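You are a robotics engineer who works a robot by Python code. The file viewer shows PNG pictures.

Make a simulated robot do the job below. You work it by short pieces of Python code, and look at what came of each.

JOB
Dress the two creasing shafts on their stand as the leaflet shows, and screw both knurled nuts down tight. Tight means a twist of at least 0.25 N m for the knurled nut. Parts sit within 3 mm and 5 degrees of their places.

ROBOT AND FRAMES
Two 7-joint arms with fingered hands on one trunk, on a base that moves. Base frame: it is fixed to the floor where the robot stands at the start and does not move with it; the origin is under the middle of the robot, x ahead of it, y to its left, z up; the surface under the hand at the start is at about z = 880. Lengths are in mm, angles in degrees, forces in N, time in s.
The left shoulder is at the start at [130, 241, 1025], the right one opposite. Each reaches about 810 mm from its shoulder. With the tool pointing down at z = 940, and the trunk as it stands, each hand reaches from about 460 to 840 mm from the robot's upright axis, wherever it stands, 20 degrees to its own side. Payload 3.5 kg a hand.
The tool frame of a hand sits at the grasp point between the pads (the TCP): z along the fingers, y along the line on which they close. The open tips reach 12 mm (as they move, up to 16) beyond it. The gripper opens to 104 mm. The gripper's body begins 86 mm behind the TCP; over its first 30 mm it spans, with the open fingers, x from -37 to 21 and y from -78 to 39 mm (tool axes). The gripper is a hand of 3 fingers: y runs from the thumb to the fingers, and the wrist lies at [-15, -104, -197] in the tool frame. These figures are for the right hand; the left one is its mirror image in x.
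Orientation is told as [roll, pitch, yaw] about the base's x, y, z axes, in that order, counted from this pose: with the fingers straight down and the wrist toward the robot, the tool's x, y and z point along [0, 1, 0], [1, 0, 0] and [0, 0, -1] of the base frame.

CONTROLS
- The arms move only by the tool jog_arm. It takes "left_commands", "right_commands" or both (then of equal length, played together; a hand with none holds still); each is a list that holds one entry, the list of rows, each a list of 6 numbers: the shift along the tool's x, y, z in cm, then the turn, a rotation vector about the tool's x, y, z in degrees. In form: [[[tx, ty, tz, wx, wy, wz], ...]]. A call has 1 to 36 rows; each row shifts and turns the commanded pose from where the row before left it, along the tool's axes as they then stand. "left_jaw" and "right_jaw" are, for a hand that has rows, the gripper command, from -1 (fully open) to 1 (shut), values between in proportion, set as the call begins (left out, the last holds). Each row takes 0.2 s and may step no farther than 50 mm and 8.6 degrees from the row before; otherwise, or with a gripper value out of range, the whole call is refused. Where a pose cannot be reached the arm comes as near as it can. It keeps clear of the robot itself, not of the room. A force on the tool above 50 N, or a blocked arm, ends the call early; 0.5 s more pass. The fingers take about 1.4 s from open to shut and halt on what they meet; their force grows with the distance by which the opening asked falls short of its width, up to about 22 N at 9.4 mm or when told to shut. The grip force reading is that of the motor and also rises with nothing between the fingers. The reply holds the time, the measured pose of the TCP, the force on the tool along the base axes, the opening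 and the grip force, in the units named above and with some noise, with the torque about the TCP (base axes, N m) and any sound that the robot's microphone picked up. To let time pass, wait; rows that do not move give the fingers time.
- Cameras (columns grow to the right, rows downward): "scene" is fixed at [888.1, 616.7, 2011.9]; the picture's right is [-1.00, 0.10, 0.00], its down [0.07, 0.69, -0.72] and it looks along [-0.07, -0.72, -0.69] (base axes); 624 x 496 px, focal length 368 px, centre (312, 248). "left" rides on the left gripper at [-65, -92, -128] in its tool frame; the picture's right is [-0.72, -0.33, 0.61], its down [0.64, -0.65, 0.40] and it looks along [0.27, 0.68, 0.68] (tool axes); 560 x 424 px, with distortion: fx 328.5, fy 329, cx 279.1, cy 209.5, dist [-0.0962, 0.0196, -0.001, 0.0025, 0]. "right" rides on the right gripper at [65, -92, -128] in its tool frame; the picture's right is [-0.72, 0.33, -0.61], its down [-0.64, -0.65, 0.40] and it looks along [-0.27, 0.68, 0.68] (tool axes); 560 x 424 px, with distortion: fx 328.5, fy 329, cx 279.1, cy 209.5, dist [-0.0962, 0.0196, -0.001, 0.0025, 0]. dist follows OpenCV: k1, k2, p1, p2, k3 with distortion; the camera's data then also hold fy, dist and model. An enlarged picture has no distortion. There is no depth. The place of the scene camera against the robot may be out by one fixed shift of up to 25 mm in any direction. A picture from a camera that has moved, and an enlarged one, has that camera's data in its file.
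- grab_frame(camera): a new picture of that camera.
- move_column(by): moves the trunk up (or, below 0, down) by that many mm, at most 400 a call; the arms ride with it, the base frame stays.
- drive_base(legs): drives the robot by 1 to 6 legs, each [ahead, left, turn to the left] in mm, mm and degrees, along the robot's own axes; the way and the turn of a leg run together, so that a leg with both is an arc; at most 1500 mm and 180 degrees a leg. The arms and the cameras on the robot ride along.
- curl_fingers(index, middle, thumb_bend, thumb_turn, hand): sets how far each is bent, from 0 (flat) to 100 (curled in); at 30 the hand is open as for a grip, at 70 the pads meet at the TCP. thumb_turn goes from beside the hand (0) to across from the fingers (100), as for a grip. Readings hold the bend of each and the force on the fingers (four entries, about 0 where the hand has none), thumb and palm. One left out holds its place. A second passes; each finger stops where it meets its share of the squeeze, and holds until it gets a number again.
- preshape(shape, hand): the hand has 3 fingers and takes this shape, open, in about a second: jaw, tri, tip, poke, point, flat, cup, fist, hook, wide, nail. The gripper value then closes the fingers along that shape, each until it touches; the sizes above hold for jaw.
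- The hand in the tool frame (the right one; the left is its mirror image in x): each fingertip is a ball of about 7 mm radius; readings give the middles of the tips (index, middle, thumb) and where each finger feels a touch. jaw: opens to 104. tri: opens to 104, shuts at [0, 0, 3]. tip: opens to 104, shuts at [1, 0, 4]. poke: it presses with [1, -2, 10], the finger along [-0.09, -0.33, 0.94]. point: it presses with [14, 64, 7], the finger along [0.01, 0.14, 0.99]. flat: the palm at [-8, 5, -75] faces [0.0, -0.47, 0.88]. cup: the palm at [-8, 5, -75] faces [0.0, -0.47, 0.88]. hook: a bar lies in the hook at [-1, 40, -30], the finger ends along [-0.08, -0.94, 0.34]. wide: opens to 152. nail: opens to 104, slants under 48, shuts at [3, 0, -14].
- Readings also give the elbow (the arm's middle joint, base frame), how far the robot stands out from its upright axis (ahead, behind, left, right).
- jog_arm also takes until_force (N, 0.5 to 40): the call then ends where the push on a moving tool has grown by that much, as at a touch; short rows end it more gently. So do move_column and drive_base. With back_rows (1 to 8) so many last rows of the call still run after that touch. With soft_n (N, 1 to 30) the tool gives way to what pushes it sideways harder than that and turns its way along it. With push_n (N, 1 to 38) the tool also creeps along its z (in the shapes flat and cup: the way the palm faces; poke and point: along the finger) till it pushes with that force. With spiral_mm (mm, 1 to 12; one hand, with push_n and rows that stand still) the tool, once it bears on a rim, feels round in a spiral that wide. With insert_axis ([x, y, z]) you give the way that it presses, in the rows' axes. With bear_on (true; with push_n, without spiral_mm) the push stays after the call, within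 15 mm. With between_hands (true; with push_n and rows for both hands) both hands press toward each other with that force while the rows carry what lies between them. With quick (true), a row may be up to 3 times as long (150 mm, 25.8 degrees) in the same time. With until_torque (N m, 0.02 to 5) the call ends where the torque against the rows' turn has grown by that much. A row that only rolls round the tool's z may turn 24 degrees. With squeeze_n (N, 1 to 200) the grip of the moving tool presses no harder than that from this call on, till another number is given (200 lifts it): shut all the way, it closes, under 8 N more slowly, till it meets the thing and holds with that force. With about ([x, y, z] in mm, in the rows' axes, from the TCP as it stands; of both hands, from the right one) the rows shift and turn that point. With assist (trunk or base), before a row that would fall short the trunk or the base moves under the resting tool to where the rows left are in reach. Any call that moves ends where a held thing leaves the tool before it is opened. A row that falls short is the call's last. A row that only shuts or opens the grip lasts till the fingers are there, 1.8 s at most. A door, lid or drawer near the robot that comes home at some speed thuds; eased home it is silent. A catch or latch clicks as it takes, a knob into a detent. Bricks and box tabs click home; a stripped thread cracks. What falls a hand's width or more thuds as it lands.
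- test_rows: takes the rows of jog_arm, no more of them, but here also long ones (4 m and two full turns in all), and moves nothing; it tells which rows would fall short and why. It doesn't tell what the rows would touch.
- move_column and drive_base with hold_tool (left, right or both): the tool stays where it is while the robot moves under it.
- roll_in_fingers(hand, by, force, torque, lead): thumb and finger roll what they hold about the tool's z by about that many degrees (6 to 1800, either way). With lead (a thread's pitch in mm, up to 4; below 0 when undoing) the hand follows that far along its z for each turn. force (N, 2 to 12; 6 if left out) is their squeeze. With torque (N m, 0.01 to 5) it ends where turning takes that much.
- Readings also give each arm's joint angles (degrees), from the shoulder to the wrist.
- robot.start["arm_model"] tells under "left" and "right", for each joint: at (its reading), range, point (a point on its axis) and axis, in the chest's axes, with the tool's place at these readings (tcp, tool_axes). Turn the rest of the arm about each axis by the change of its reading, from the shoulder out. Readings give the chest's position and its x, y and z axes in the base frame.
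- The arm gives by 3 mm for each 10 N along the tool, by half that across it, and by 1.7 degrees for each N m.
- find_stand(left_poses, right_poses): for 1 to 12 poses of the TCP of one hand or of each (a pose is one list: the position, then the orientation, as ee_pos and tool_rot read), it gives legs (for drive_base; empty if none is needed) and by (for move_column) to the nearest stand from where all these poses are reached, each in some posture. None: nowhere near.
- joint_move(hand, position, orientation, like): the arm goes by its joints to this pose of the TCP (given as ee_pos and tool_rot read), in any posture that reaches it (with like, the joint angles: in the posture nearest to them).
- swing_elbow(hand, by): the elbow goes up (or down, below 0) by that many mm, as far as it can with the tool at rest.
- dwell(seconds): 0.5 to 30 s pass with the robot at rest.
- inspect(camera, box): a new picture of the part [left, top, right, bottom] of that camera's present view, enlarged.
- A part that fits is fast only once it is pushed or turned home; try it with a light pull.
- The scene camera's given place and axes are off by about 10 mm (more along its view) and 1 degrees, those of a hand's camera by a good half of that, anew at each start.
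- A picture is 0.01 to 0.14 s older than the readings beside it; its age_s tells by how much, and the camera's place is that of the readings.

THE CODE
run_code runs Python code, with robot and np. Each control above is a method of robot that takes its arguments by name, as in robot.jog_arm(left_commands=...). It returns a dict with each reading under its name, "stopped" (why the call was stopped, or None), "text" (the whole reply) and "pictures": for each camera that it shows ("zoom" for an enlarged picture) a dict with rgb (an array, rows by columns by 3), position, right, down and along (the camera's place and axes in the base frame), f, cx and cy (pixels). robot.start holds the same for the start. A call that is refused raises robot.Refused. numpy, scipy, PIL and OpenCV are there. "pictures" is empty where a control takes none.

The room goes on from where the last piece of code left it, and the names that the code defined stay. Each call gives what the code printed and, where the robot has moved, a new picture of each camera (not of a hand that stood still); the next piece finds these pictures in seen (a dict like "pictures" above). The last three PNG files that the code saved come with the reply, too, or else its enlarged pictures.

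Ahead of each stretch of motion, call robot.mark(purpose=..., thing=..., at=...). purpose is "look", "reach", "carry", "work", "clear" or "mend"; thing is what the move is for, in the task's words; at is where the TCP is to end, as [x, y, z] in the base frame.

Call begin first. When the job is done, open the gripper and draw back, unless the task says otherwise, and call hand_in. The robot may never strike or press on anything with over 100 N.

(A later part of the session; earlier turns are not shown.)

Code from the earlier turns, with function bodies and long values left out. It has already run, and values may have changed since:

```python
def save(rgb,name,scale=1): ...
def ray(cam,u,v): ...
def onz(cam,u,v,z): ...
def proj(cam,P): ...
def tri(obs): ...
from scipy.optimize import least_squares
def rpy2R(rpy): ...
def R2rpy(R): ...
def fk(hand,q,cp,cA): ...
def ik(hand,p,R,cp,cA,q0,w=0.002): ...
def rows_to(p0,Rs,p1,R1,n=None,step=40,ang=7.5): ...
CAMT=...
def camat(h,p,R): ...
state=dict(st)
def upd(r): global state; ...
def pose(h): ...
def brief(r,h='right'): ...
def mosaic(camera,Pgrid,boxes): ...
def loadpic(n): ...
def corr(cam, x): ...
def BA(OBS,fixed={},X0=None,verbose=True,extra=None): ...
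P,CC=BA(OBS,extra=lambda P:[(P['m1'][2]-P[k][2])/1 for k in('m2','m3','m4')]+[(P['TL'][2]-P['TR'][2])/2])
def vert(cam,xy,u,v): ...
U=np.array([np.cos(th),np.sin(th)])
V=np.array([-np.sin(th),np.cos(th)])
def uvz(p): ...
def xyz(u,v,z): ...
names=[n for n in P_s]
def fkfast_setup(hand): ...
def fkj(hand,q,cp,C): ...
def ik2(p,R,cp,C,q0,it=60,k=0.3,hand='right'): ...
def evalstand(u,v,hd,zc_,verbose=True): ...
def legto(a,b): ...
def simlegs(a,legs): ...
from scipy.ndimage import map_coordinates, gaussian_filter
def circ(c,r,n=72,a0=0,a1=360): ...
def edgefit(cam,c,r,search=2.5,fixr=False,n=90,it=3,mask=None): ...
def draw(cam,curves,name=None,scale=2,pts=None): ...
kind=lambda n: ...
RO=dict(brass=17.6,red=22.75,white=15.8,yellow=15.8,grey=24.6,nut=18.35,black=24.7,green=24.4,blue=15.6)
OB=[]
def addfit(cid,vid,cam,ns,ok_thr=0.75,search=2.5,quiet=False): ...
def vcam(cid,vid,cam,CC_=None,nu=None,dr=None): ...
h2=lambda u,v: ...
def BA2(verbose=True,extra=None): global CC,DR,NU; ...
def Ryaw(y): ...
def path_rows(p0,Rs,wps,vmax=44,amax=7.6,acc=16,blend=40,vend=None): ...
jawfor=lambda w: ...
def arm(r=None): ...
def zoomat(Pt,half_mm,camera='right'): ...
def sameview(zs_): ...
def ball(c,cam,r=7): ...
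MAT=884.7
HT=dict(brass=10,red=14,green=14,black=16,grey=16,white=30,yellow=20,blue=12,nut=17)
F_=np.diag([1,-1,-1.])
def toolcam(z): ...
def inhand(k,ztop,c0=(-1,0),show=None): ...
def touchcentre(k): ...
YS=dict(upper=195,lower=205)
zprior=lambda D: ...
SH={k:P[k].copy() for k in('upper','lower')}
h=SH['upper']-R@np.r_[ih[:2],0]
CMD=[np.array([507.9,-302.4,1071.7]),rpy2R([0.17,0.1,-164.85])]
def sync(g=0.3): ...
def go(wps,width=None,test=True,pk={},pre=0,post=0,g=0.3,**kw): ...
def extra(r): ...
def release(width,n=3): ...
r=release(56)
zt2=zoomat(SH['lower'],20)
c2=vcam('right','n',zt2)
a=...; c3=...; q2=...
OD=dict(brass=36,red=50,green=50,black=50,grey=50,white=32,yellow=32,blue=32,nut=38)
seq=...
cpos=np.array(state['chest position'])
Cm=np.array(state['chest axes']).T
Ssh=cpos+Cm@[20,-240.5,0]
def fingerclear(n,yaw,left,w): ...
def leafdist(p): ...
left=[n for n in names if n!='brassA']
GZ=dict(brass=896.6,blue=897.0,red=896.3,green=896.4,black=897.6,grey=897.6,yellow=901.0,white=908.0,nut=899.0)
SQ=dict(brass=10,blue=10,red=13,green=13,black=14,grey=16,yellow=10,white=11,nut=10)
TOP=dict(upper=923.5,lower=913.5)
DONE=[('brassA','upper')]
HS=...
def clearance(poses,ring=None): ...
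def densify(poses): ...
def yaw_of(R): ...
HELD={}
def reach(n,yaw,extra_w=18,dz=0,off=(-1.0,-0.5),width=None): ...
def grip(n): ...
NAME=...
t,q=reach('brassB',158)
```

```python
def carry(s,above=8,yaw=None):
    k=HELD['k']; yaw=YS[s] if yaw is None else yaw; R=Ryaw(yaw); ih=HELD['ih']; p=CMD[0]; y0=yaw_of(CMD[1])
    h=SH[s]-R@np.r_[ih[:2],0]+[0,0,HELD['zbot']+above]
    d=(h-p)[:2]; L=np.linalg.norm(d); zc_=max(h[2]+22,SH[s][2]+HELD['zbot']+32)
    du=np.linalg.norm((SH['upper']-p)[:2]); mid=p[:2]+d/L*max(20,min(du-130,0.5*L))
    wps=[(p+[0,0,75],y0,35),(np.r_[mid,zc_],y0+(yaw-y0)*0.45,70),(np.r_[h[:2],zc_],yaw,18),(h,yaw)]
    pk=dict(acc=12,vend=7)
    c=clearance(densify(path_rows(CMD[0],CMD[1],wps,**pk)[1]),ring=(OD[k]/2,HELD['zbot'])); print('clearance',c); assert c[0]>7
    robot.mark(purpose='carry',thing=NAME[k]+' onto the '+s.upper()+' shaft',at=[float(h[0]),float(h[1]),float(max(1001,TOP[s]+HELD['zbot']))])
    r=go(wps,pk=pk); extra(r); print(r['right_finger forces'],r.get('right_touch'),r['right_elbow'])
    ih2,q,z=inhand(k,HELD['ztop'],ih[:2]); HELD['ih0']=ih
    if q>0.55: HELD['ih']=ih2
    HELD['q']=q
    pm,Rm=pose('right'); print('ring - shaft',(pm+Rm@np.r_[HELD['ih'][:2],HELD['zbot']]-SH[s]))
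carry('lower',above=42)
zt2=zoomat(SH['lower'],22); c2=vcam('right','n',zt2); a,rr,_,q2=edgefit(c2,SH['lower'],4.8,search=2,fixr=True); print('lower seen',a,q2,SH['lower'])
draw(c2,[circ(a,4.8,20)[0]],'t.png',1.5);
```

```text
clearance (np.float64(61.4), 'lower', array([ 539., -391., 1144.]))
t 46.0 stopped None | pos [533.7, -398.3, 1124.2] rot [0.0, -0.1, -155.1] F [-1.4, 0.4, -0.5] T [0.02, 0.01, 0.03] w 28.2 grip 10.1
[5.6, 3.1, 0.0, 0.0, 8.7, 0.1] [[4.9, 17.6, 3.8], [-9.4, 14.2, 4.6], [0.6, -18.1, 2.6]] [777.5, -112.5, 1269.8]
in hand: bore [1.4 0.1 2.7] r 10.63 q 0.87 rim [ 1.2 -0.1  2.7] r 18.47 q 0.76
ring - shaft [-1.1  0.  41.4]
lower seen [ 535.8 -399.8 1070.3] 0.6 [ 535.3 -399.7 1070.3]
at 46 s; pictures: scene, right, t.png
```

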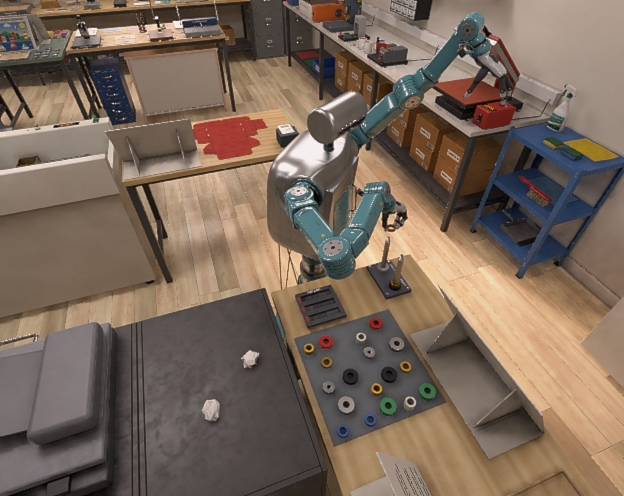

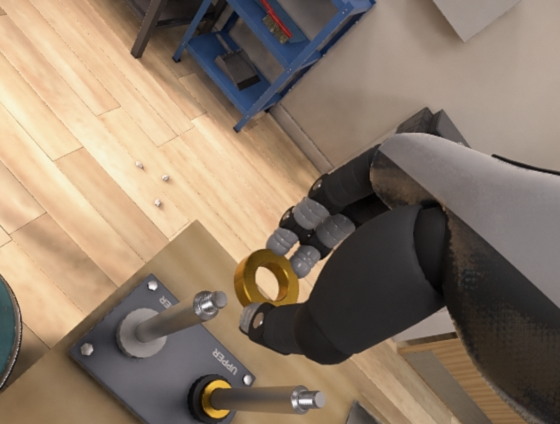

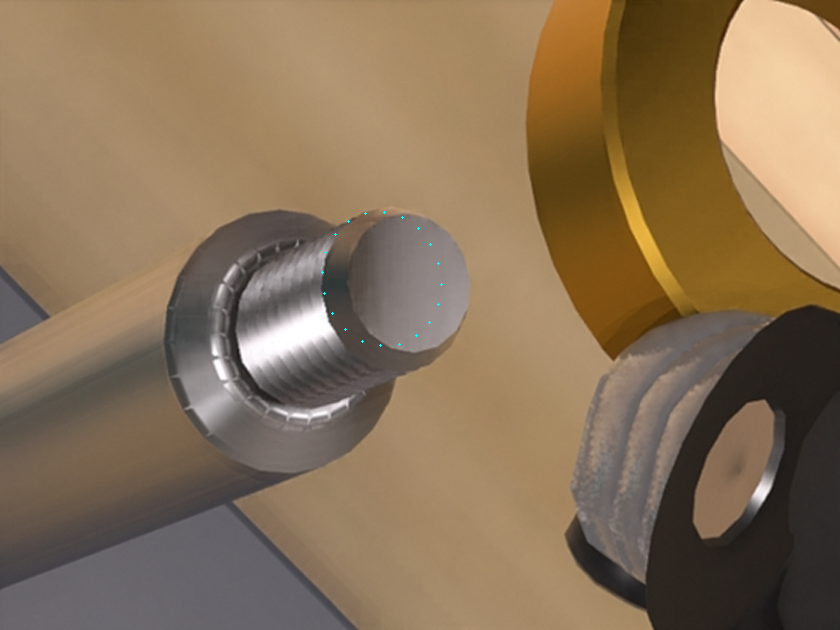

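```python
h15=lambda u,v:((u+0.5)/1.5-0.5,(v+0.5)/1.5-0.5)
print([onz(c2,*h15(410,283),z) for z in(1070.3,1072,1073)])
ZZ={n:zoomat(P[n],14) for n in('upper','bolt2','bolt3','bolt4')}
save(np.vstack([np.hstack([draw(vcam('right','n',ZZ[n]),[P[n][None]],scale=1) for n in pr]) for pr in(('upper','bolt2'),('bolt3','bolt4'))]),'t.png')
print({n:proj(vcam('right','n',ZZ[n]),P[n]) for n in ZZ})
```

```text
[array([ 534. , -398.3, 1070.3]), array([ 535. , -398.5, 1072. ]), array([ 535.6, -398.6, 1073. ])]
{'upper': array([[238. , 182.4]]), 'bolt2': array([[254.3, 196. ]]), 'bolt3': array([[241.8, 186.3]]), 'bolt4': array([[249.5, 179.1]])}
at 46 s; pictures: t.png
```

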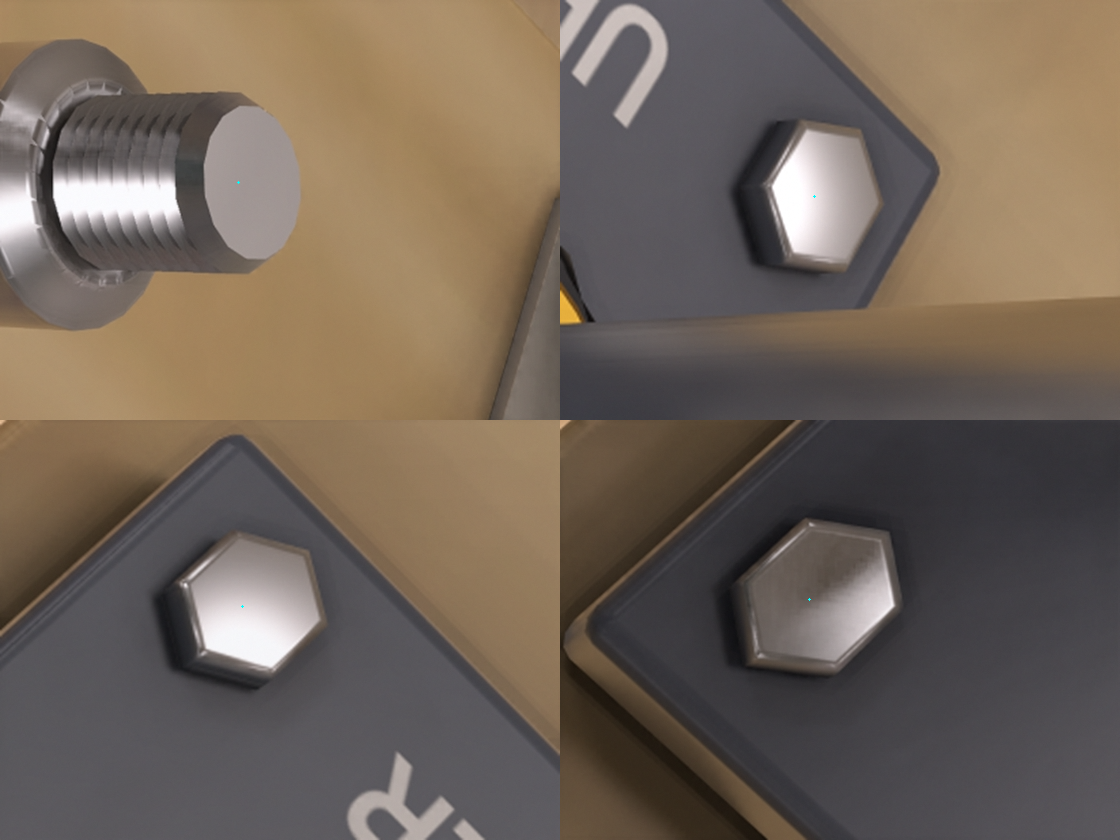

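```python
for n,uv in dict(upper=(252,182),bolt2=(263,196),bolt3=(253,182),bolt4=(261,175)).items(): OB.append(('right','r6',ZZ[n],n,uv,1.5))
OB.append(('right','r6',zt2,'lower',h15(410,283),1.5))
BA2(extra=zprior)
SH['lower']=np.array([534.9,-399.2,1070.5]); SH['upper']=np.array([510.0,-302.8,1070.5])
def insert(s,corr_=(0,0),uf=6,yaw=None):
    k=HELD['k']; yaw=YS[s] if yaw is None else yaw; R=Ryaw(yaw); c=SH[s]-R@np.r_[HELD['ih'][:2],0]+np.r_[corr_,0]
    zseat=TOP[s]+HELD['zbot']; zend=max(1001.5,zseat-2.5); HELD['zend']=zend; HELD['zseat']=zseat
    z1=min(CMD[0][2]-4,SH[s][2]+HELD['zbot']+1)
    r=go([(np.r_[c[:2],z1],yaw,3),(np.r_[c[:2],zend],yaw)],pk=dict(acc=4,vmax=5,vend=1.5 if zseat>1001 else 3),until_force=uf); extra(r)
    pm,Rm=pose('right'); print('z above seat %.1f'%(pm[2]-zseat),'ring-shaft',(pm+Rm@np.r_[HELD['ih'][:2],7]-SH[s])[:2],r['right_finger forces'],r.get('right_touch'))
    return pm[2]<max(1001.5,zseat)+3
def letgo(s,w=None):
    k=HELD['k']; robot.mark(purpose='clear',thing=NAME[k],at=[float(CMD[0][0]),float(CMD[0][1]),1110.])
    release(OD[k]+18 if w is None else w,n=1); TOP[s]+=HT[k]; DONE.append((HELD['n'],s)); checktop(s,k)
def checktop(s,k):
    c0=np.r_[SH[s][:2],TOP[s]]; z=zoomat(c0,36); cc=vcam('right','n',z); a,_,_,q=edgefit(cc,c0,RO[k],search=2.5,fixr=True); print('top ring seen',a-c0,'q %.2f'%q)
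    draw(cc,[circ(c0,RO[k],40)[0]],'top.png',1)
if insert('lower'): letgo('lower')
```

```text
rms 0.32 []
{'scene': array([-25.22,  -8.37,  22.57,  -0.36,  -0.41,  -0.17]), 'right': array([ 1.82, -2.28, -2.51,  0.08, -0.57,  0.27]), 'left': array([-0.19,  1.6 ,  7.11, -0.  ,  0.27,  0.25])} DR [ 1.49  0.07 -0.03] sd right [0.93 1.05 0.98 0.12 0.1  0.13]
{'r3': array([ 0.08,  0.2 , -0.05, -0.05,  0.02, -0.03]), 'r4': array([-0.02, -0.24,  0.09,  0.02, -0.04,  0.06]), 'r5': array([-0.  ,  0.05,  0.16, -0.01,  0.01,  0.01]), 'r6': array([-0.46,  0.01, -0.05, -0.  , -0.03, -0.02])}
blackA [618.2  52.7 900.2]; blackB [742.2  47.9 900.2]; blueA [706.3 185.5 896.7]; blueB [790.9 208.9 896.7]; bolt1 [ 545.7 -265.2  901.3]; bolt2 [ 460.4 -287.4  901.3]; bolt3 [ 499.1 -436.4  901.3]; bolt4 [ 584.2 -414.1  901.3]; brassA [ 708.4 -138.3  894.5]; brassB [741.8 -22.5 894.5]; brassC [811.6  -9.  894.5]; brassD [557.2  29.7 894.5]; greenA [513.8 117.2 898.8]; greenB [645.3 151.3 898.8]; greyA [566.3 -52.4 900.3]; greyB [770.2 137.2 900.3]; lower [ 534.9 -398.9 1070.5]; nutA [666.1 -28.5 901.7]; nutB [815.6  78.7 901.7]; redA [ 618.3 -141.6  898.6]; redB [804.7 -83.8 898.6]; upper [ 509.8 -302.2 1070.5]; whiteA [685.  -80.1 914.6]; whiteB [580.6 152.5 914.7]; yellowA [865.6 -60.3 904.7]; yellowB [669.4  98.6 904.7]
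sd [1.2 1.2 0.8] [1.2 1.  0.5]
t 51.6 stopped None | pos [533.3, -398.3, 1002.7] rot [0.1, -0.2, -155.0] F [1.4, -2.1, 1.6] T [-0.02, 0.02, -0.04] w 28.2 grip 9.9
z above seat 76.7 ring-shaft [-1.1 -0.5] [6.3, 3.5, 0.0, 0.1, 9.7, 0.0] [[5.0, 17.7, 4.0], [-9.1, 13.7, 3.9], [0.3, -17.8, 3.2]]
t 53.2 stopped None | pos [533.9, -395.4, 1002.8] rot [0.0, -0.1, -155.2] F [1.0, 0.0, 0.4] T [-0.01, 0.0, -0.02] w 52.8 grip 0.0
top ring seen [ 1.5 -0.2  0. ] q 0.74
at 53 s; pictures: scene, right, top.png
```

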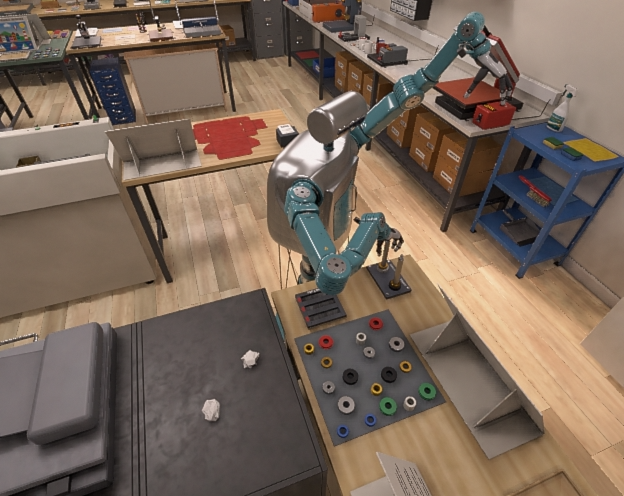

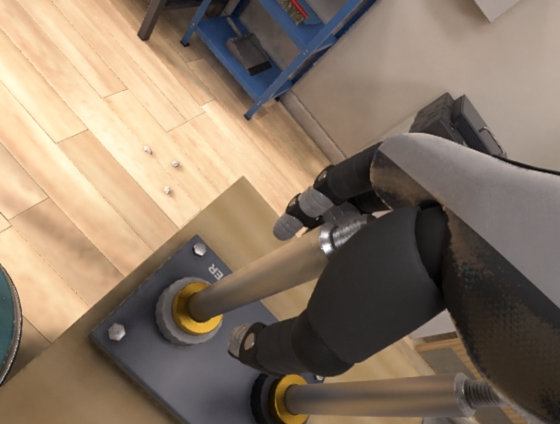

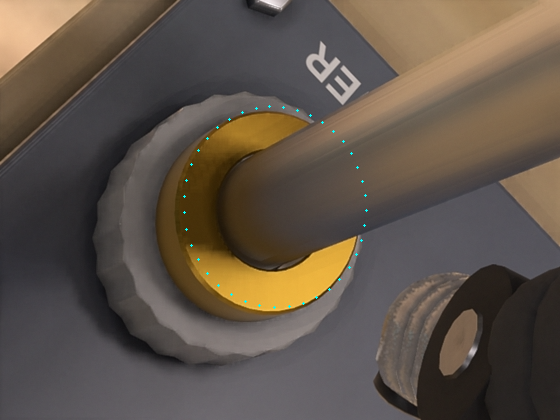

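```python
def held_ok():
    f=state['right_finger forces']; return f[4]>3 and f[0]+f[1]>3
t,q=reach('blackA',135)
if np.linalg.norm(t[:2]-[-1,-0.5])<4.5:
    grip('blackA')
    if held_ok(): carry('upper')
```

```text
clearance (np.float64(19.7), 'lower', array([ 535., -392., 1091.]))
t 57.5 stopped None | pos [617.1, 52.3, 897.5] rot [-0.1, 0.1, 135.1] F [0.0, -0.8, -0.5] T [-0.01, -0.04, 0.0] w 67.1 grip 0.1
q [73.2, 77.9, -92.8, 89.9, 55.8, -35.7, 47.6] elbow [935.1, -110.7, 1212.1] tips [[6.4, 40.7, 4.0], [-10.6, 39.5, 3.7], [-0.4, -42.1, 3.2]] ff [0.1, 0.0, 0.0, 0.1, 0.0, 0.0] chest [762.4, -621.1, 1250.3]
seen [-1.   0.4  0. ] q 0.98 in tool [-0.7  0.4 -2.7]
t 59.2 stopped None | pos [617.1, 52.2, 897.7] rot [0.0, 0.1, 135.1] F [0.0, -0.5, 0.7] T [-0.01, 0.01, 0.0] w 41.6 grip 13.9
[7.8, 3.9, 0.1, 0.0, 11.7, 0.0] [[6.1, 27.0, 4.0], [-11.5, 26.3, 4.5], [0.3, -29.5, 3.4]] [[6.3, 23.7, 4.1], [-8.7, 21.1, 3.8], [1.2, -25.0, 3.2]]
in hand: bore [ 2.  -0.4 -2.5] r 10.51 q 0.90 rim [ 2.5 -1.2 -2.5] r 25.05 q 0.72
clearance (np.float64(25.0), 'leaflet', array([ 559., -138., 1107.]))
t 62.9 stopped None | pos [508.1, -300.1, 1093.0] rot [0.0, 0.2, -164.7] F [0.8, -0.3, -1.6] T [-0.02, -0.02, -0.03] w 39.8 grip 13.9
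[8.5, 4.3, 0.0, 0.0, 12.8, 0.0] [[5.8, 22.7, 3.4], [-8.8, 21.4, 4.0], [0.9, -25.0, 2.8]] [831.7, -101.5, 1254.1]
in hand: bore [ 2.6 -0.8 -2.5] r 10.48 q 0.87 rim [ 3.2 -1.4 -2.5] r 24.85 q 0.81
ring - shaft [-0.4  0.4  9.5]
at 63 s; pictures: scene, right, 161_zoom.png, 163_zoom.png, 166_zoom.png
```

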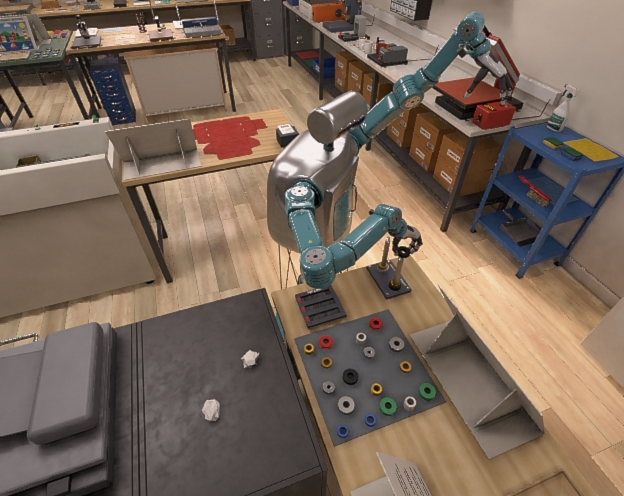

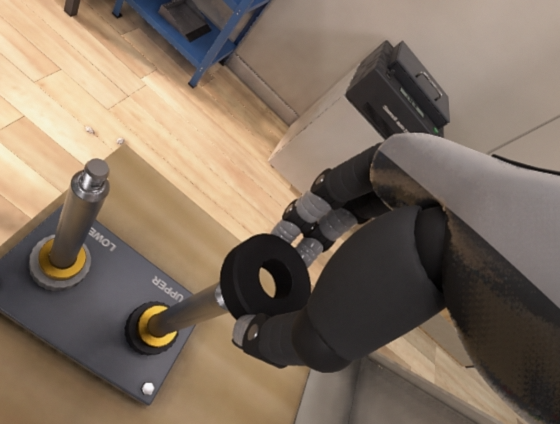

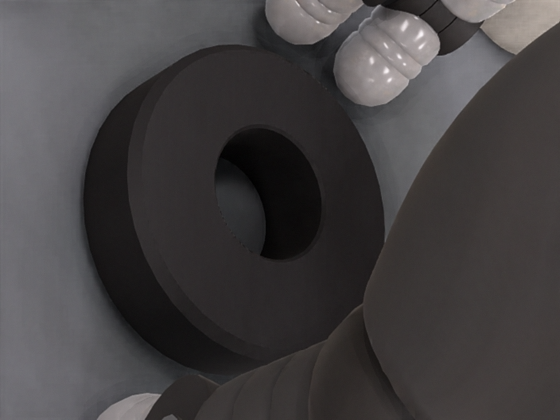

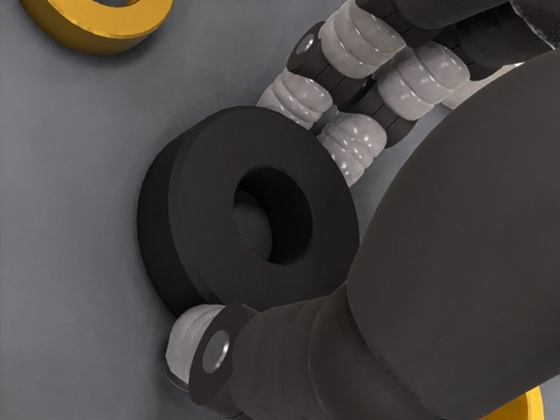

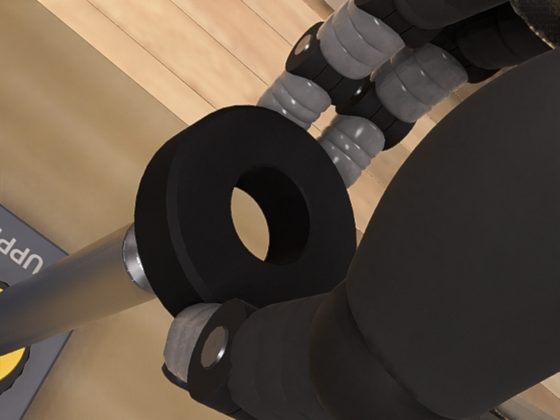

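```python
def fetch(n,yaw,s):
    t,q=reach(n,yaw)
    if np.linalg.norm(t[:2]-[-1,-0.5])>4.5: print('OFF'); return False
    grip(n)
    if not held_ok(): print('NOT HELD'); return False
    carry(s); 
    return held_ok() and np.linalg.norm(HELD['ih']-HELD['ih0'])<2 and HELD['q']>0.55
if insert('upper'):
    letgo('upper'); 
    print(fetch('greyA',165,'lower'))
```

```text
t 65.1 stopped stopped in row 9 (right hand): the force on the tool changed by as much as was asked; the commanded pose now lies on the row's line, as far along as the tool got | pos [507.8, -301.8, 1058.6] rot [0.1, 0.3, -164.8] F [0.4, -3.7, -2.2] T [-0.05, 0.03, 0.01] w 39.7 grip 13.6
  >> stopped in row 9 (right hand): the force on the tool changed by as much as was asked; the commanded pose now lies on the row's line, as far along as the tool got
z above seat 122.1 ring-shaft [-0.7 -1.3] [8.8, 3.8, 0.1, 0.1, 12.8, 0.0] [[6.3, 23.0, 4.7], [-9.0, 20.3, 4.8], [2.1, -25.0, 2.9]]
at 65 s; pictures: scene, right
```

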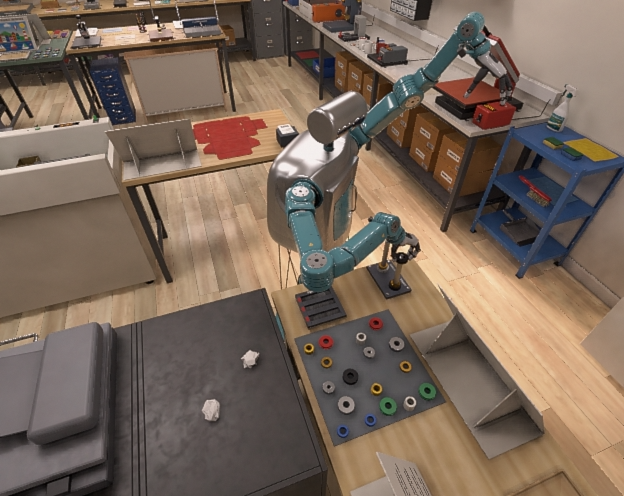

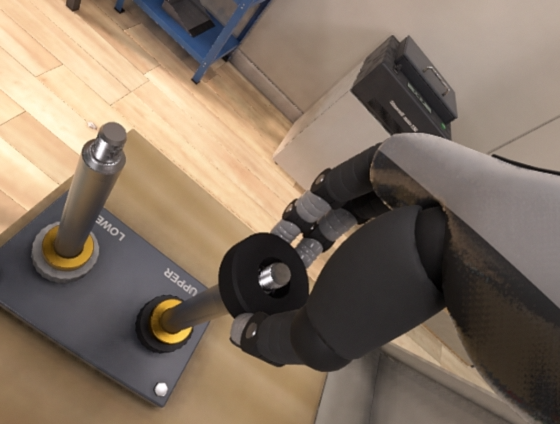

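```python
BIAS=dict(upper=np.array([0.0,-1.7]),lower=np.array([0.0,-1.5]))
def insert(s,uf=8,yaw=None):
    k=HELD['k']; yaw=YS[s] if yaw is None else yaw; R=Ryaw(yaw); c=SH[s]-R@np.r_[HELD['ih'][:2],0]+np.r_[BIAS[s],0]
    zseat=TOP[s]+HELD['zbot']; zend=max(1001.5,zseat-1.5); zgoal=max(1001.5,zseat)
    for att in range(3):
        z1=min(CMD[0][2]-min(4,(CMD[0][2]-zend)/2),SH[s][2]+HELD['zbot']+1)
        r=go([(np.r_[c[:2],z1],yaw,3),(np.r_[c[:2],zend],yaw)],pk=dict(acc=4,vmax=5,vend=1.5 if zseat>1001 else 3),until_force=uf,g=0.1); 
        pm,Rm=pose('right'); F=np.array(r['right_ft_force']); extra(r) if not r['stopped'] else None
        print('z above seat %.1f'%(pm[2]-zseat),'ring-shaft',(pm+Rm@np.r_[HELD['ih'][:2],7]-SH[s])[:2],r['right_finger forces'],r.get('right_touch'))
        if pm[2]<zgoal+3: return True
        if pm[2]-HELD['zbot']>SH[s][2]-4 or F[2]>9 or not held_ok(): return False
        c[:2]+=np.clip(F[:2]*0.35,-2,2)
    return False
if insert('upper'):
    letgo('upper'); 
    print(fetch('greyA',165,'lower'))
```

```text
t 68.1 stopped None | pos [507.6, -302.5, 1006.0] rot [-0.1, -0.2, -165.3] F [1.2, -3.3, 2.7] T [-0.01, 0.02, -0.03] w 40.4 grip 14.3
z above seat 69.5 ring-shaft [-1.  -2.1] [8.8, 4.5, 0.1, 0.0, 12.8, 0.1] [[5.6, 22.4, 4.2], [-9.6, 20.8, 4.0], [2.5, -24.9, 3.9]]
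t 68.6 stopped None | pos [508.1, -302.1, 1004.8] rot [-0.1, -0.2, -165.4] F [0.8, -2.8, 1.0] T [0.03, 0.01, 0.01] w 40.4 grip 13.6
z above seat 68.3 ring-shaft [-0.5 -1.7] [8.8, 4.7, 0.0, 0.0, 12.7, 0.0] [[6.0, 23.2, 4.1], [-9.2, 20.6, 3.8], [1.8, -25.2, 3.7]]
t 69.1 stopped None | pos [508.0, -302.8, 1004.4] rot [-0.2, -0.2, -165.4] F [-0.6, 0.0, -0.5] T [0.0, 0.0, 0.01] w 40.4 grip 14.1
z above seat 67.9 ring-shaft [-0.6 -2.3] [8.6, 5.3, 0.1, 0.0, 13.0, 0.1] [[5.7, 23.3, 3.6], [-10.2, 21.2, 3.3], [0.9, -24.2, 2.2]]
t 70.4 stopped None | pos [508.3, -303.3, 1004.8] rot [-0.1, -0.2, -165.4] F [0.3, -1.0, 0.2] T [0.01, 0.0, 0.02] w 66.9 grip 0.1
top ring seen [ 0.3 -1.   0. ] q 0.90
clearance (np.float64(24.0), 'upper', array([ 511., -294., 1097.]))
t 74.1 stopped None | pos [566.0, -52.9, 897.7] rot [0.0, 0.2, 165.3] F [0.4, 0.2, 0.5] T [0.01, -0.02, -0.02] w 67.0 grip 0.0
q [74.0, 75.4, -93.6, 99.7, 67.1, -31.5, 20.4] elbow [920.6, -109.6, 1206.4] tips [[5.8, 41.1, 4.1], [-12.1, 41.3, 4.4], [-0.9, -42.7, 3.2]] ff [0.0, 0.1, 0.1, 0.0, 0.1, 0.1] chest [761.8, -620.9, 1249.0]
seen [-1.5  0.9  0. ] q 0.82 in tool [-1.   1.5 -2.6]
t 75.8 stopped None | pos [566.1, -52.8, 898.1] rot [0.0, 0.2, 165.3] F [-0.4, 0.5, -0.4] T [0.02, 0.01, -0.07] w 42.6 grip 15.9
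[10.1, 4.6, 0.1, 0.0, 15.0, 0.0] [[5.5, 29.0, 4.4], [-11.4, 27.2, 3.6], [0.8, -29.2, 2.7]] [[6.1, 24.3, 3.5], [-9.4, 22.4, 2.6], [0.4, -24.1, 2.4]]
in hand: bore [ 1.7 -0.  -2.2] r 10.44 q 0.87 rim [ 1.8  0.  -2.2] r 25.03 q 0.73
clearance (np.float64(28.3), 'lower', array([ 535., -391., 1112.]))
t 79.4 stopped None | pos [534.4, -397.8, 1091.7] rot [0.2, 0.1, -154.9] F [0.7, 0.1, -2.1] T [-0.02, 0.01, 0.03] w 40.9 grip 16.4
[9.8, 5.1, 0.0, 0.1, 14.3, 0.0] [[5.9, 24.5, 4.9], [-9.4, 23.1, 3.1], [-1.3, -25.1, 2.8]] [779.7, -108.9, 1249.9]
in hand: bore [ 1.8 -0.2 -2.2] r 10.32 q 0.92 rim [ 2.1  0.6 -2.2] r 24.23 q 0.68
ring - shaft [ 0.5 -0.2  7.8]
True
at 79 s; pictures: scene, right, top.png
```

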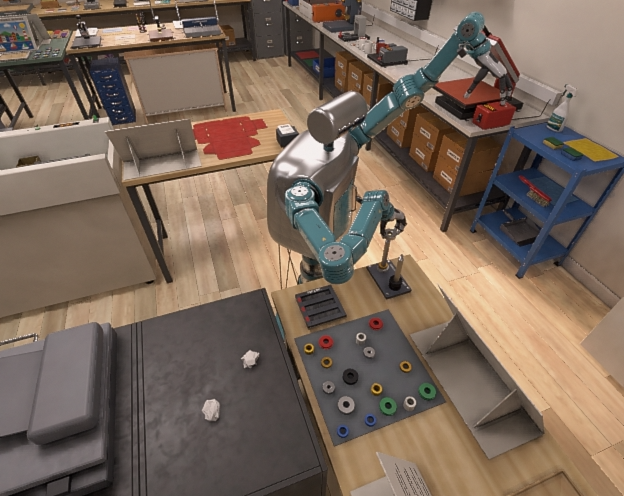

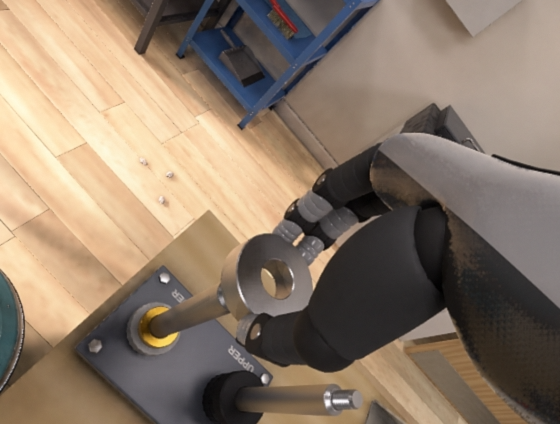

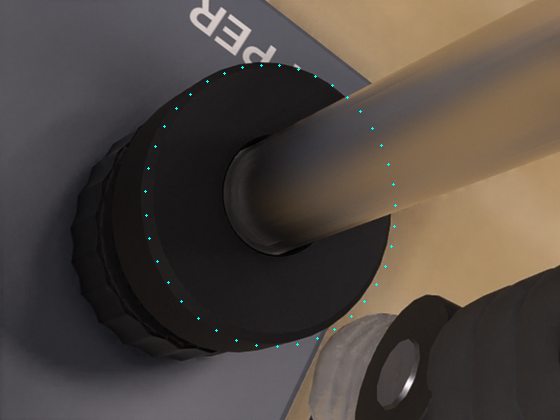

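```python
BIAS['upper']=np.array([0.0,-2.0])
def insert(s,uf=8,yaw=None):
    k=HELD['k']; yaw=YS[s] if yaw is None else yaw; R=Ryaw(yaw); c=SH[s]-R@np.r_[HELD['ih'][:2],0]+np.r_[BIAS[s],0]
    zseat=TOP[s]+HELD['zbot']; zend=max(1001.0,zseat-1.5); zgoal=max(1001.5,zseat)
    for att in range(3):
        z1=min(CMD[0][2]-min(4,(CMD[0][2]-zend)/2),SH[s][2]+HELD['zbot']+1)
        r=go([(np.r_[c[:2],z1],yaw,3),(np.r_[c[:2],zend],yaw)],pk=dict(acc=4,vmax=5,vend=1.5 if zseat>1001 else 3),until_force=uf,g=0.1); 
        pm,Rm=pose('right'); F=np.array(r['right_ft_force']); extra(r) if not r['stopped'] else None
        print('z above seat %.1f'%(pm[2]-zseat),'ring-shaft',(pm+Rm@np.r_[HELD['ih'][:2],7]-SH[s])[:2],r['right_finger forces'],r.get('right_touch'))
        if pm[2]<zgoal+(4 if r['stopped'] else 6): return True
        if pm[2]-HELD['zbot']>SH[s][2]-4 or F[2]>9 or not held_ok(): return False
        c[:2]+=np.clip(F[:2]*0.35,-2,2); zend-=1.5
    return False
if insert('lower'):
    letgo('lower'); 
    print(fetch('whiteA',178,'upper'))
```

```text
t 83.7 stopped None | pos [532.8, -398.3, 1002.5] rot [0.2, 0.1, -155.0] F [1.1, -1.5, -2.1] T [0.0, 0.0, -0.03] w 41.0 grip 16.1
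z above seat 65.6 ring-shaft [-1.2 -0.7] [9.6, 5.0, 0.1, 0.1, 15.1, 0.0] [[6.2, 24.2, 4.1], [-6.8, 22.1, 3.7], [0.0, -23.8, 2.8]]
t 85.0 stopped None | pos [534.2, -398.6, 1003.2] rot [0.2, 0.0, -154.9] F [-0.3, 0.2, 0.9] T [0.01, 0.0, -0.02] w 67.8 grip 0.0
top ring seen [ 1.2 -0.3  0. ] q 0.62
clearance (np.float64(21.5), 'lower', array([ 538., -391., 1096.]))
t 88.9 stopped None | pos [683.3, -81.9, 908.7] rot [-0.3, -0.2, 178.0] F [0.4, 0.8, -0.1] T [-0.02, 0.04, -0.02] w 50.3 grip 0.0
q [75.4, 96.5, -100.7, 113.1, 91.3, -24.8, -18.0] elbow [1023.2, -143.3, 1247.2] tips [[5.4, 32.0, 3.9], [-10.6, 31.7, 4.1], [-0.4, -33.5, 2.6]] ff [0.1, 0.0, 0.0, 0.0, 0.1, 0.1] chest [761.8, -620.8, 1249.2]
seen [-1.1  1.7  0. ] q 0.83 in tool [-3.6 -0.4 -5.9]
t 90.6 stopped None | pos [683.7, -82.1, 908.8] rot [-0.3, -0.2, 178.0] F [-0.8, -0.4, -0.6] T [0.0, 0.02, 0.0] w 25.2 grip 9.1
[5.3, 2.4, 0.0, 0.0, 7.6, 0.1] [[6.0, 20.3, 4.0], [-10.5, 19.1, 4.2], [-0.2, -20.3, 3.6]] [[4.8, 14.9, 4.8], [-8.8, 13.7, 4.3], [0.2, -16.1, 2.8]]
in hand: bore [ 0.3  0.2 -5.8] r 10.24 q 0.90 rim [ 0.5  0.2 -5.8] r 15.68 q 0.82
clearance (np.float64(28.7), 'upper', array([ 515., -296., 1123.]))
t 93.8 stopped None | pos [510.3, -303.3, 1103.2] rot [0.0, -0.2, -165.3] F [-1.3, 0.0, -0.1] T [0.01, 0.03, 0.02] w 23.8 grip 11.5
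[7.1, 3.3, 0.1, 0.0, 10.2, 0.1] [[5.0, 15.4, 3.9], [-9.7, 13.1, 3.8], [1.1, -16.2, 3.0]] [832.5, -101.4, 1250.9]
in hand: bore [ 0.4 -0.  -5.8] r 10.28 q 0.86 rim [ 0.6 -0.  -5.8] r 15.71 q 0.79
ring - shaft [ 0.3 -0.9  8.6]
True
at 94 s; pictures: scene, right, top.png
```

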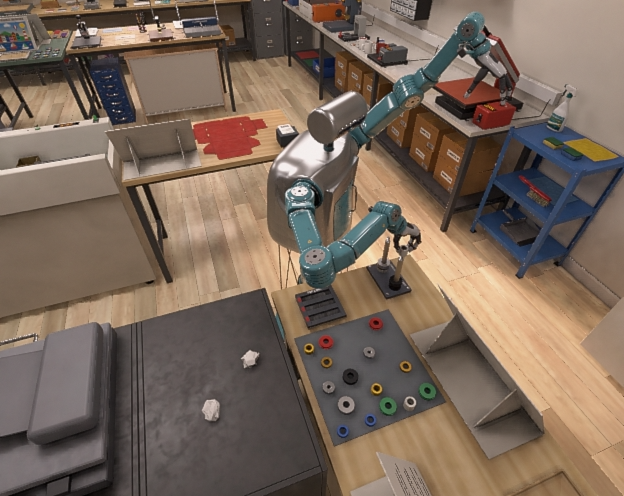

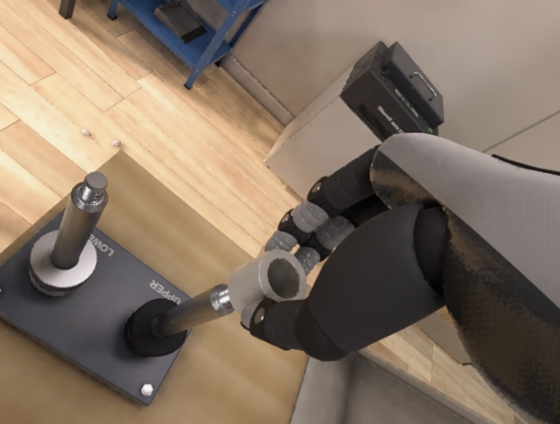

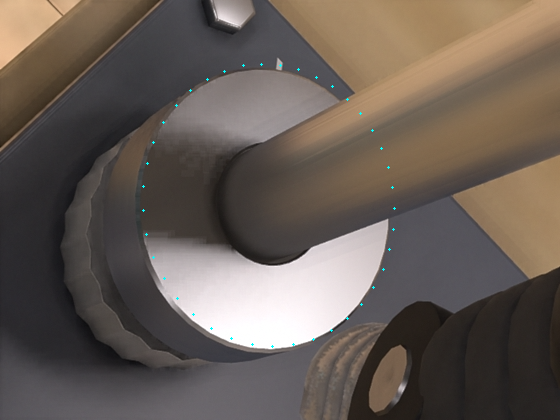

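```python
def fetch(n,yaw,s,off=(0.3,-0.3)):
    t,q=reach(n,yaw,off=off)
    if np.linalg.norm(t[:2]-off)>4.5: print('OFF'); return False
    grip(n)
    if not held_ok(): print('NOT HELD'); return False
    carry(s); 
    return held_ok() and np.linalg.norm(HELD['ih']-HELD['ih0'])<2 and HELD['q']>0.55
if insert('upper'):
    letgo('upper'); 
    print(fetch('whiteB',120,'lower'))
```

```text
t 98.5 stopped None | pos [509.6, -304.3, 1002.4] rot [-0.1, -0.3, -165.3] F [0.5, -0.4, -0.1] T [0.0, -0.01, -0.01] w 24.1 grip 11.3
z above seat 38.8 ring-shaft [-0.3 -1.8] [7.8, 3.7, 0.1, 0.0, 10.9, 0.1] [[5.2, 14.3, 4.1], [-9.0, 13.1, 4.6], [2.0, -16.0, 2.9]]
t 99.9 stopped None | pos [509.6, -304.3, 1002.5] rot [-0.1, -0.3, -165.3] F [0.2, -0.3, -0.3] T [-0.01, 0.01, 0.02] w 47.9 grip 0.0
top ring seen [ 0.5 -0.2  0. ] q 0.53
clearance (np.float64(1.7), 'leaflet', array([ 537., -129., 1103.]))
Traceback (most recent call last):
  File "code41", line 11, in <module>
    print(fetch('whiteB',120,'lower'))
          ~~~~~^^^^^^^^^^^^^^^^^^^^^^
  File "code41", line 3, in fetch
    t,q=reach(n,yaw,off=off)
        ~~~~~^^^^^^^^^^^^^^^
  File "code33", line 32, in reach
    c=clearance(densify(path_rows(CMD[0],CMD[1],wps,**pk)[1])); print('clearance',c); assert c[0]>8
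                                                                                             ^^^^^^
AssertionError
at 100 s; pictures: scene, right, top.png
```

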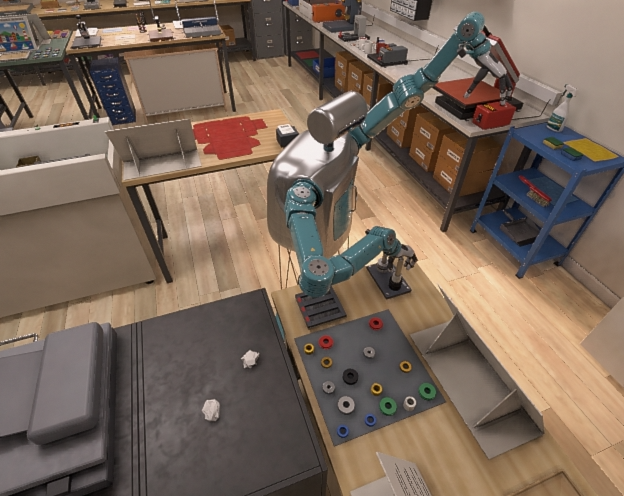

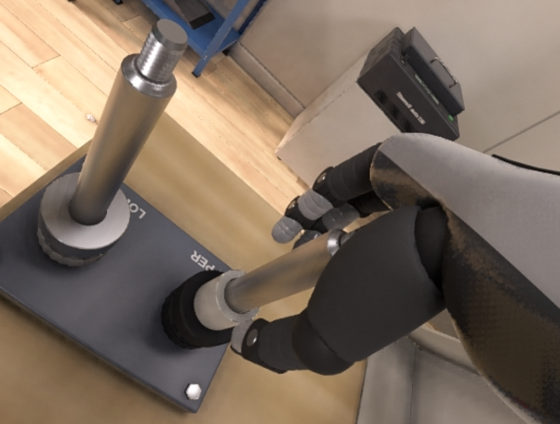

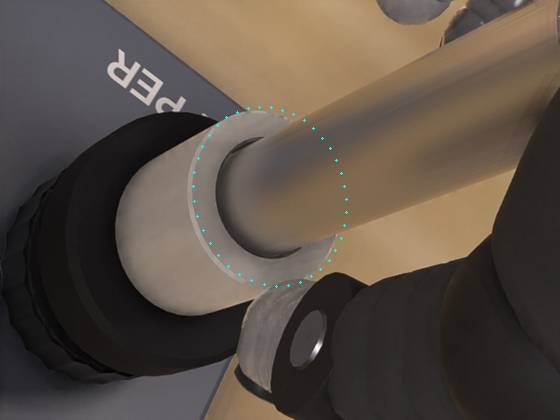

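```python
def bow(mid,far):
    u=mid@U
    if far[:2]@V>-230 and u<585: mid=mid+U*(585-u)
    return mid
def reach(n,yaw,extra_w=18,dz=0,off=(0.3,-0.3),width=None,move=True):
    k=kind(n); R=Ryaw(yaw); g=np.r_[P[n][:2],GZ[k]+dz]-R@np.r_[off,0]; p=CMD[0]; y0=yaw_of(CMD[1])
    d=(g-p)[:2]; L=np.linalg.norm(d); mid=bow(p[:2]+d*min(0.6,max(0.4,190/L)),g)
    wps=[(np.r_[p[:2],max(1112,p[2]+25)],y0,20),(np.r_[mid,1108],y0+(yaw-y0)*0.55,110),(g+[0,0,85],yaw,55),(g,yaw)]
    pk=dict(acc=14,vend=6)
    c=clearance(densify(path_rows(CMD[0],CMD[1],wps,**pk)[1])); print('clearance',c); assert c[0]>12
    if not move: return
    robot.mark(purpose='reach',thing=NAME[k],at=[float(x) for x in g])
    r=go(wps,width=OD[k]+extra_w if width is None else width,pk=pk); extra(r); arm()
    z=zoomat(P[n],32); cc=vcam('right','n',z); a,_,_,q=edgefit(cc,P[n],6.3 if k=='nut' else 10.4,search=3,fixr=True)
    pm,Rm=pose('right'); t=Rm.T@(a-pm); print('seen',a-P[n],'q %.2f'%q,'in tool',t)
    return t,q
def carry(s,above=8,yaw=None):
    k=HELD['k']; yaw=YS[s] if yaw is None else yaw; R=Ryaw(yaw); ih=HELD['ih']; p=CMD[0]; y0=yaw_of(CMD[1])
    h=SH[s]-R@np.r_[ih[:2],0]+np.r_[BIAS[s]*0.5,HELD['zbot']+above]
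    d=(h-p)[:2]; L=np.linalg.norm(d); zc_=max(h[2]+22,SH[s][2]+HELD['zbot']+32)
    du=np.linalg.norm((SH['upper']-p)[:2]); mid=bow(p[:2]+d/L*max(20,min(du-130,0.55*L)),p)
    wps=[(p+[0,0,75],y0,35),(np.r_[mid,zc_],y0+(yaw-y0)*0.45,70),(np.r_[h[:2],zc_],yaw,18),(h,yaw)]
    pk=dict(acc=12,vend=7)
    c=clearance(densify(path_rows(CMD[0],CMD[1],wps,**pk)[1]),ring=(OD[k]/2,HELD['zbot'])); print('clearance',c); assert c[0]>12
    robot.mark(purpose='carry',thing=NAME[k]+' onto the '+s.upper()+' shaft',at=[float(h[0]),float(h[1]),float(max(1001,TOP[s]+HELD['zbot']))])
    r=go(wps,pk=pk); extra(r); print(r['right_finger forces'],r.get('right_touch'),r['right_elbow'])
    ih2,q,z=inhand(k,HELD['ztop'],ih[:2]); HELD['ih0']=ih
    if q>0.55: HELD['ih']=ih2
    HELD['q']=q
    pm,Rm=pose('right'); print('ring - shaft',(pm+Rm@np.r_[HELD['ih'][:2],HELD['zbot']]-SH[s]))
print(fetch('whiteB',120,'lower'))
```

```text
clearance (np.float64(22.1), 'upper', array([ 516., -294., 1098.]))
t 104.3 stopped None | pos [580.1, 153.8, 908.3] rot [0.2, 0.0, 120.2] F [0.0, -0.5, -0.2] T [-0.03, 0.0, -0.02] w 48.0 grip 0.1
q [74.2, 60.2, -85.2, 54.8, 67.1, -40.4, 37.1] elbow [845.3, -108.8, 1189.9] tips [[6.3, 32.2, 4.3], [-11.1, 31.9, 3.5], [0.1, -33.0, 3.0]] ff [0.1, 0.1, 0.1, 0.0, 0.0, 0.0] chest [761.6, -620.7, 1251.6]
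seen [-2.5 -0.6  0. ] q 0.90 in tool [ 2.7 -0.6 -6.4]
t 106.0 stopped None | pos [580.4, 153.8, 908.4] rot [0.2, 0.0, 120.2] F [-0.2, 0.0, 0.4] T [-0.02, -0.01, 0.0] w 25.9 grip 5.1
[3.4, 0.4, 0.0, 0.0, 3.7, 0.0] [[5.9, 17.6, 4.6], [-10.5, 15.0, 3.5], [0.2, -23.0, 3.0]] [[5.5, 12.7, 4.2], [-5.5, 10.8, 3.4], [1.3, -17.2, 3.2]]
in hand: bore [-1.   0.  -6.3] r 10.78 q 0.58 rim [-1.   0.2 -6.3] r 16.59 q 0.56
clearance (np.float64(28.9), 'lower', array([ 538., -393., 1123.]))
t 110.5 stopped None | pos [534.4, -398.8, 1101.7] rot [0.2, 0.0, -155.1] F [0.4, -0.5, 0.8] T [0.01, 0.0, -0.03] w 22.3 grip 7.9
[6.0, 2.5, 0.1, 0.0, 6.8, 0.0] [[5.4, 14.1, 3.2], [-7.5, 10.0, 2.8], [1.8, -16.5, 2.8]] [778.1, -111.0, 1260.9]
in hand: bore [-0.2 -0.9 -6.3] r 10.57 q 0.46 rim [ 0.5 -1.  -6.3] r 16.00 q 0.39
ring - shaft [-0.9  1.2  7.5]
False
at 110 s; pictures: scene, right, 208_zoom.png, 210_zoom.png, 213_zoom.png
```

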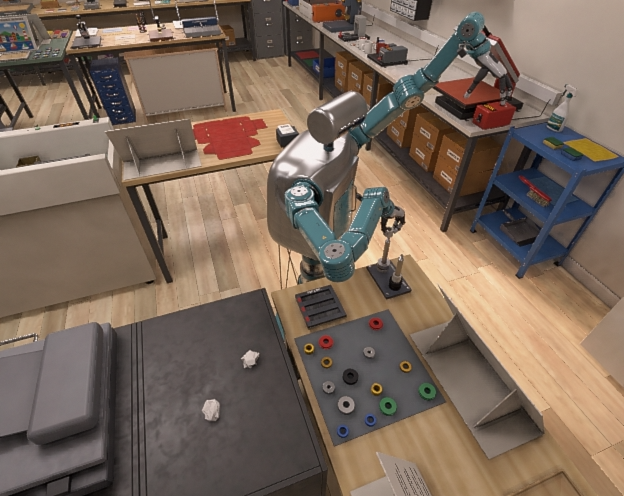

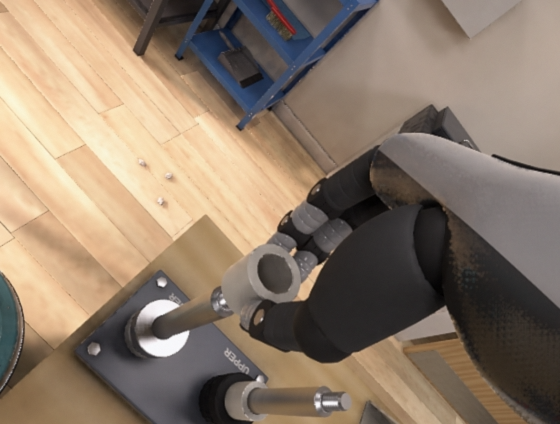

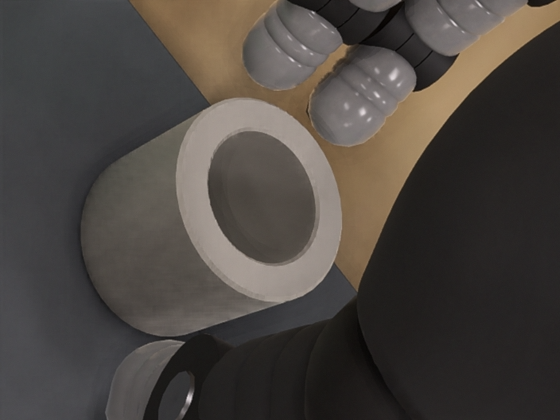

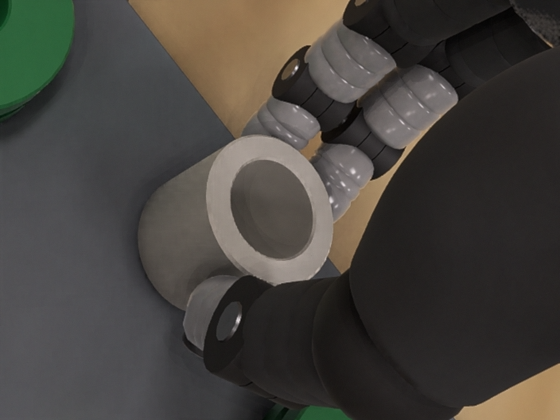

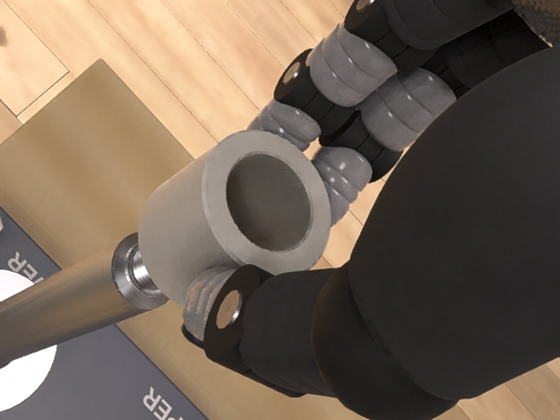

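```python
def circ3(c,nrm,r,n=72):
    nrm=nrm/np.linalg.norm(nrm); a=np.cross(nrm,[0,1,0]); a/=np.linalg.norm(a); b=np.cross(nrm,a); t=np.linspace(0,2*np.pi,n,endpoint=False)[:,None]
    d=a*np.cos(t)+b*np.sin(t); return c+r*d,d
def fit3d(cam,c0,circles,t0=(0,0),search=2.0,it=5,prior=(20,20,3,15,15)):
    # circles: (depth below top, radius, side) side 0 all, 1 only the side facing the camera
    img=gaussian_filter(np.asarray(cam['rgb'],float),(0.8,0.8,0)); x=np.r_[c0,t0].astype(float); x00=x.copy()
    nv=lambda x:np.array([np.tan(np.radians(x[3])),np.tan(np.radians(x[4])),1.])/np.linalg.norm([np.tan(np.radians(x[3])),np.tan(np.radians(x[4])),1.])
    for k in range(it):
        E=[]
        for dz,r,side in circles:
            pts,d=circ3(x[:3]-dz*nv(x),nv(x),r); s=np.linspace(-search,search,41)
            uv=proj(cam,(pts[:,None]+s[None,:,None]*d[:,None]).reshape(-1,3)).reshape(len(pts),-1,2)
            val=np.stack([map_coordinates(img[...,ch],[uv[...,1],uv[...,0]],order=1,mode='nearest') for ch in range(3)],-1)
            g=np.linalg.norm(np.gradient(val,axis=1),axis=2)*np.exp(-0.5*(s/search/1.2)**2); j=g.argmax(1)
            ok=(j>0)&(j<40)
            if side: tc=cam['position']-pts; ok&=(d*tc).sum(1)/np.linalg.norm(tc,axis=1)>0.1
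            rays=np.array([ray(cam,*uv[i,j[i]])[1] for i in range(len(pts)) if ok[i]]); E.append((dz,r,rays))
        def f(x):
            out=[]
            for dz,r,rays in E:
                c=x[:3]-dz*nv(x); t=((c-cam['position'])@nv(x))/(rays@nv(x)); out.append(np.linalg.norm(cam['position']+rays*t[:,None]-c,axis=1)-r)
            return np.concatenate(out+[(x-x00)/prior*0.3])
        s_=least_squares(f,x,loss='cauchy',f_scale=0.2); x=s_.x; search=max(0.8,search*0.7)
    return x,nv(x),(np.abs(f(x)[:-5])<0.3).mean()
def inhand3(k,ztop,c0,t0=(0,0),show='ih.png',z=None):
    z=robot.inspect(camera='right',box=[195,190,365,360])['pictures']['zoom'] if z is None else z; c=toolcam(z)
    ri=6.3 if k=='nut' else 10.4; cs=[(0,ri,0),(0,RO[k],0)]+([(HT[k]-0.3,OD[k]/2-0.1,1)] if k not in('nut','red') else [])
    x,n_,q=fit3d(c,F_@np.r_[c0[:2],ztop],cs,t0=t0)
    top=F_@x[:3]; ax=-(F_@n_); print('top',top,'axis down (deg)',np.degrees(ax[:2]),'bottom',top+ax*HT[k],'q %.2f'%q)
    if show: draw(c,[circ3(x[:3]-dz*n_,n_,r,40)[0] for dz,r,_ in cs],show,2)
    return top,ax,q
for t0 in[(0,0),(0,5),(-3,6)]:
    top,ax,q=inhand3('white',HELD['ztop'],(0,-1),t0)
```

```text
top [  3.1  -3.7 -11.5] axis down (deg) [-1.8 -0.4] bottom [ 2.1 -3.9 18.4] q 0.45
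top [ 1.6 -3.4 -9. ] axis down (deg) [-1.3  7.3] bottom [ 0.9  0.4 20.8] q 0.55
top [  3.6  -5.6 -12.8] axis down (deg) [3.2 7.6] bottom [ 5.3 -1.6 16.9] q 0.54
at 110 s; pictures: ih.png
```

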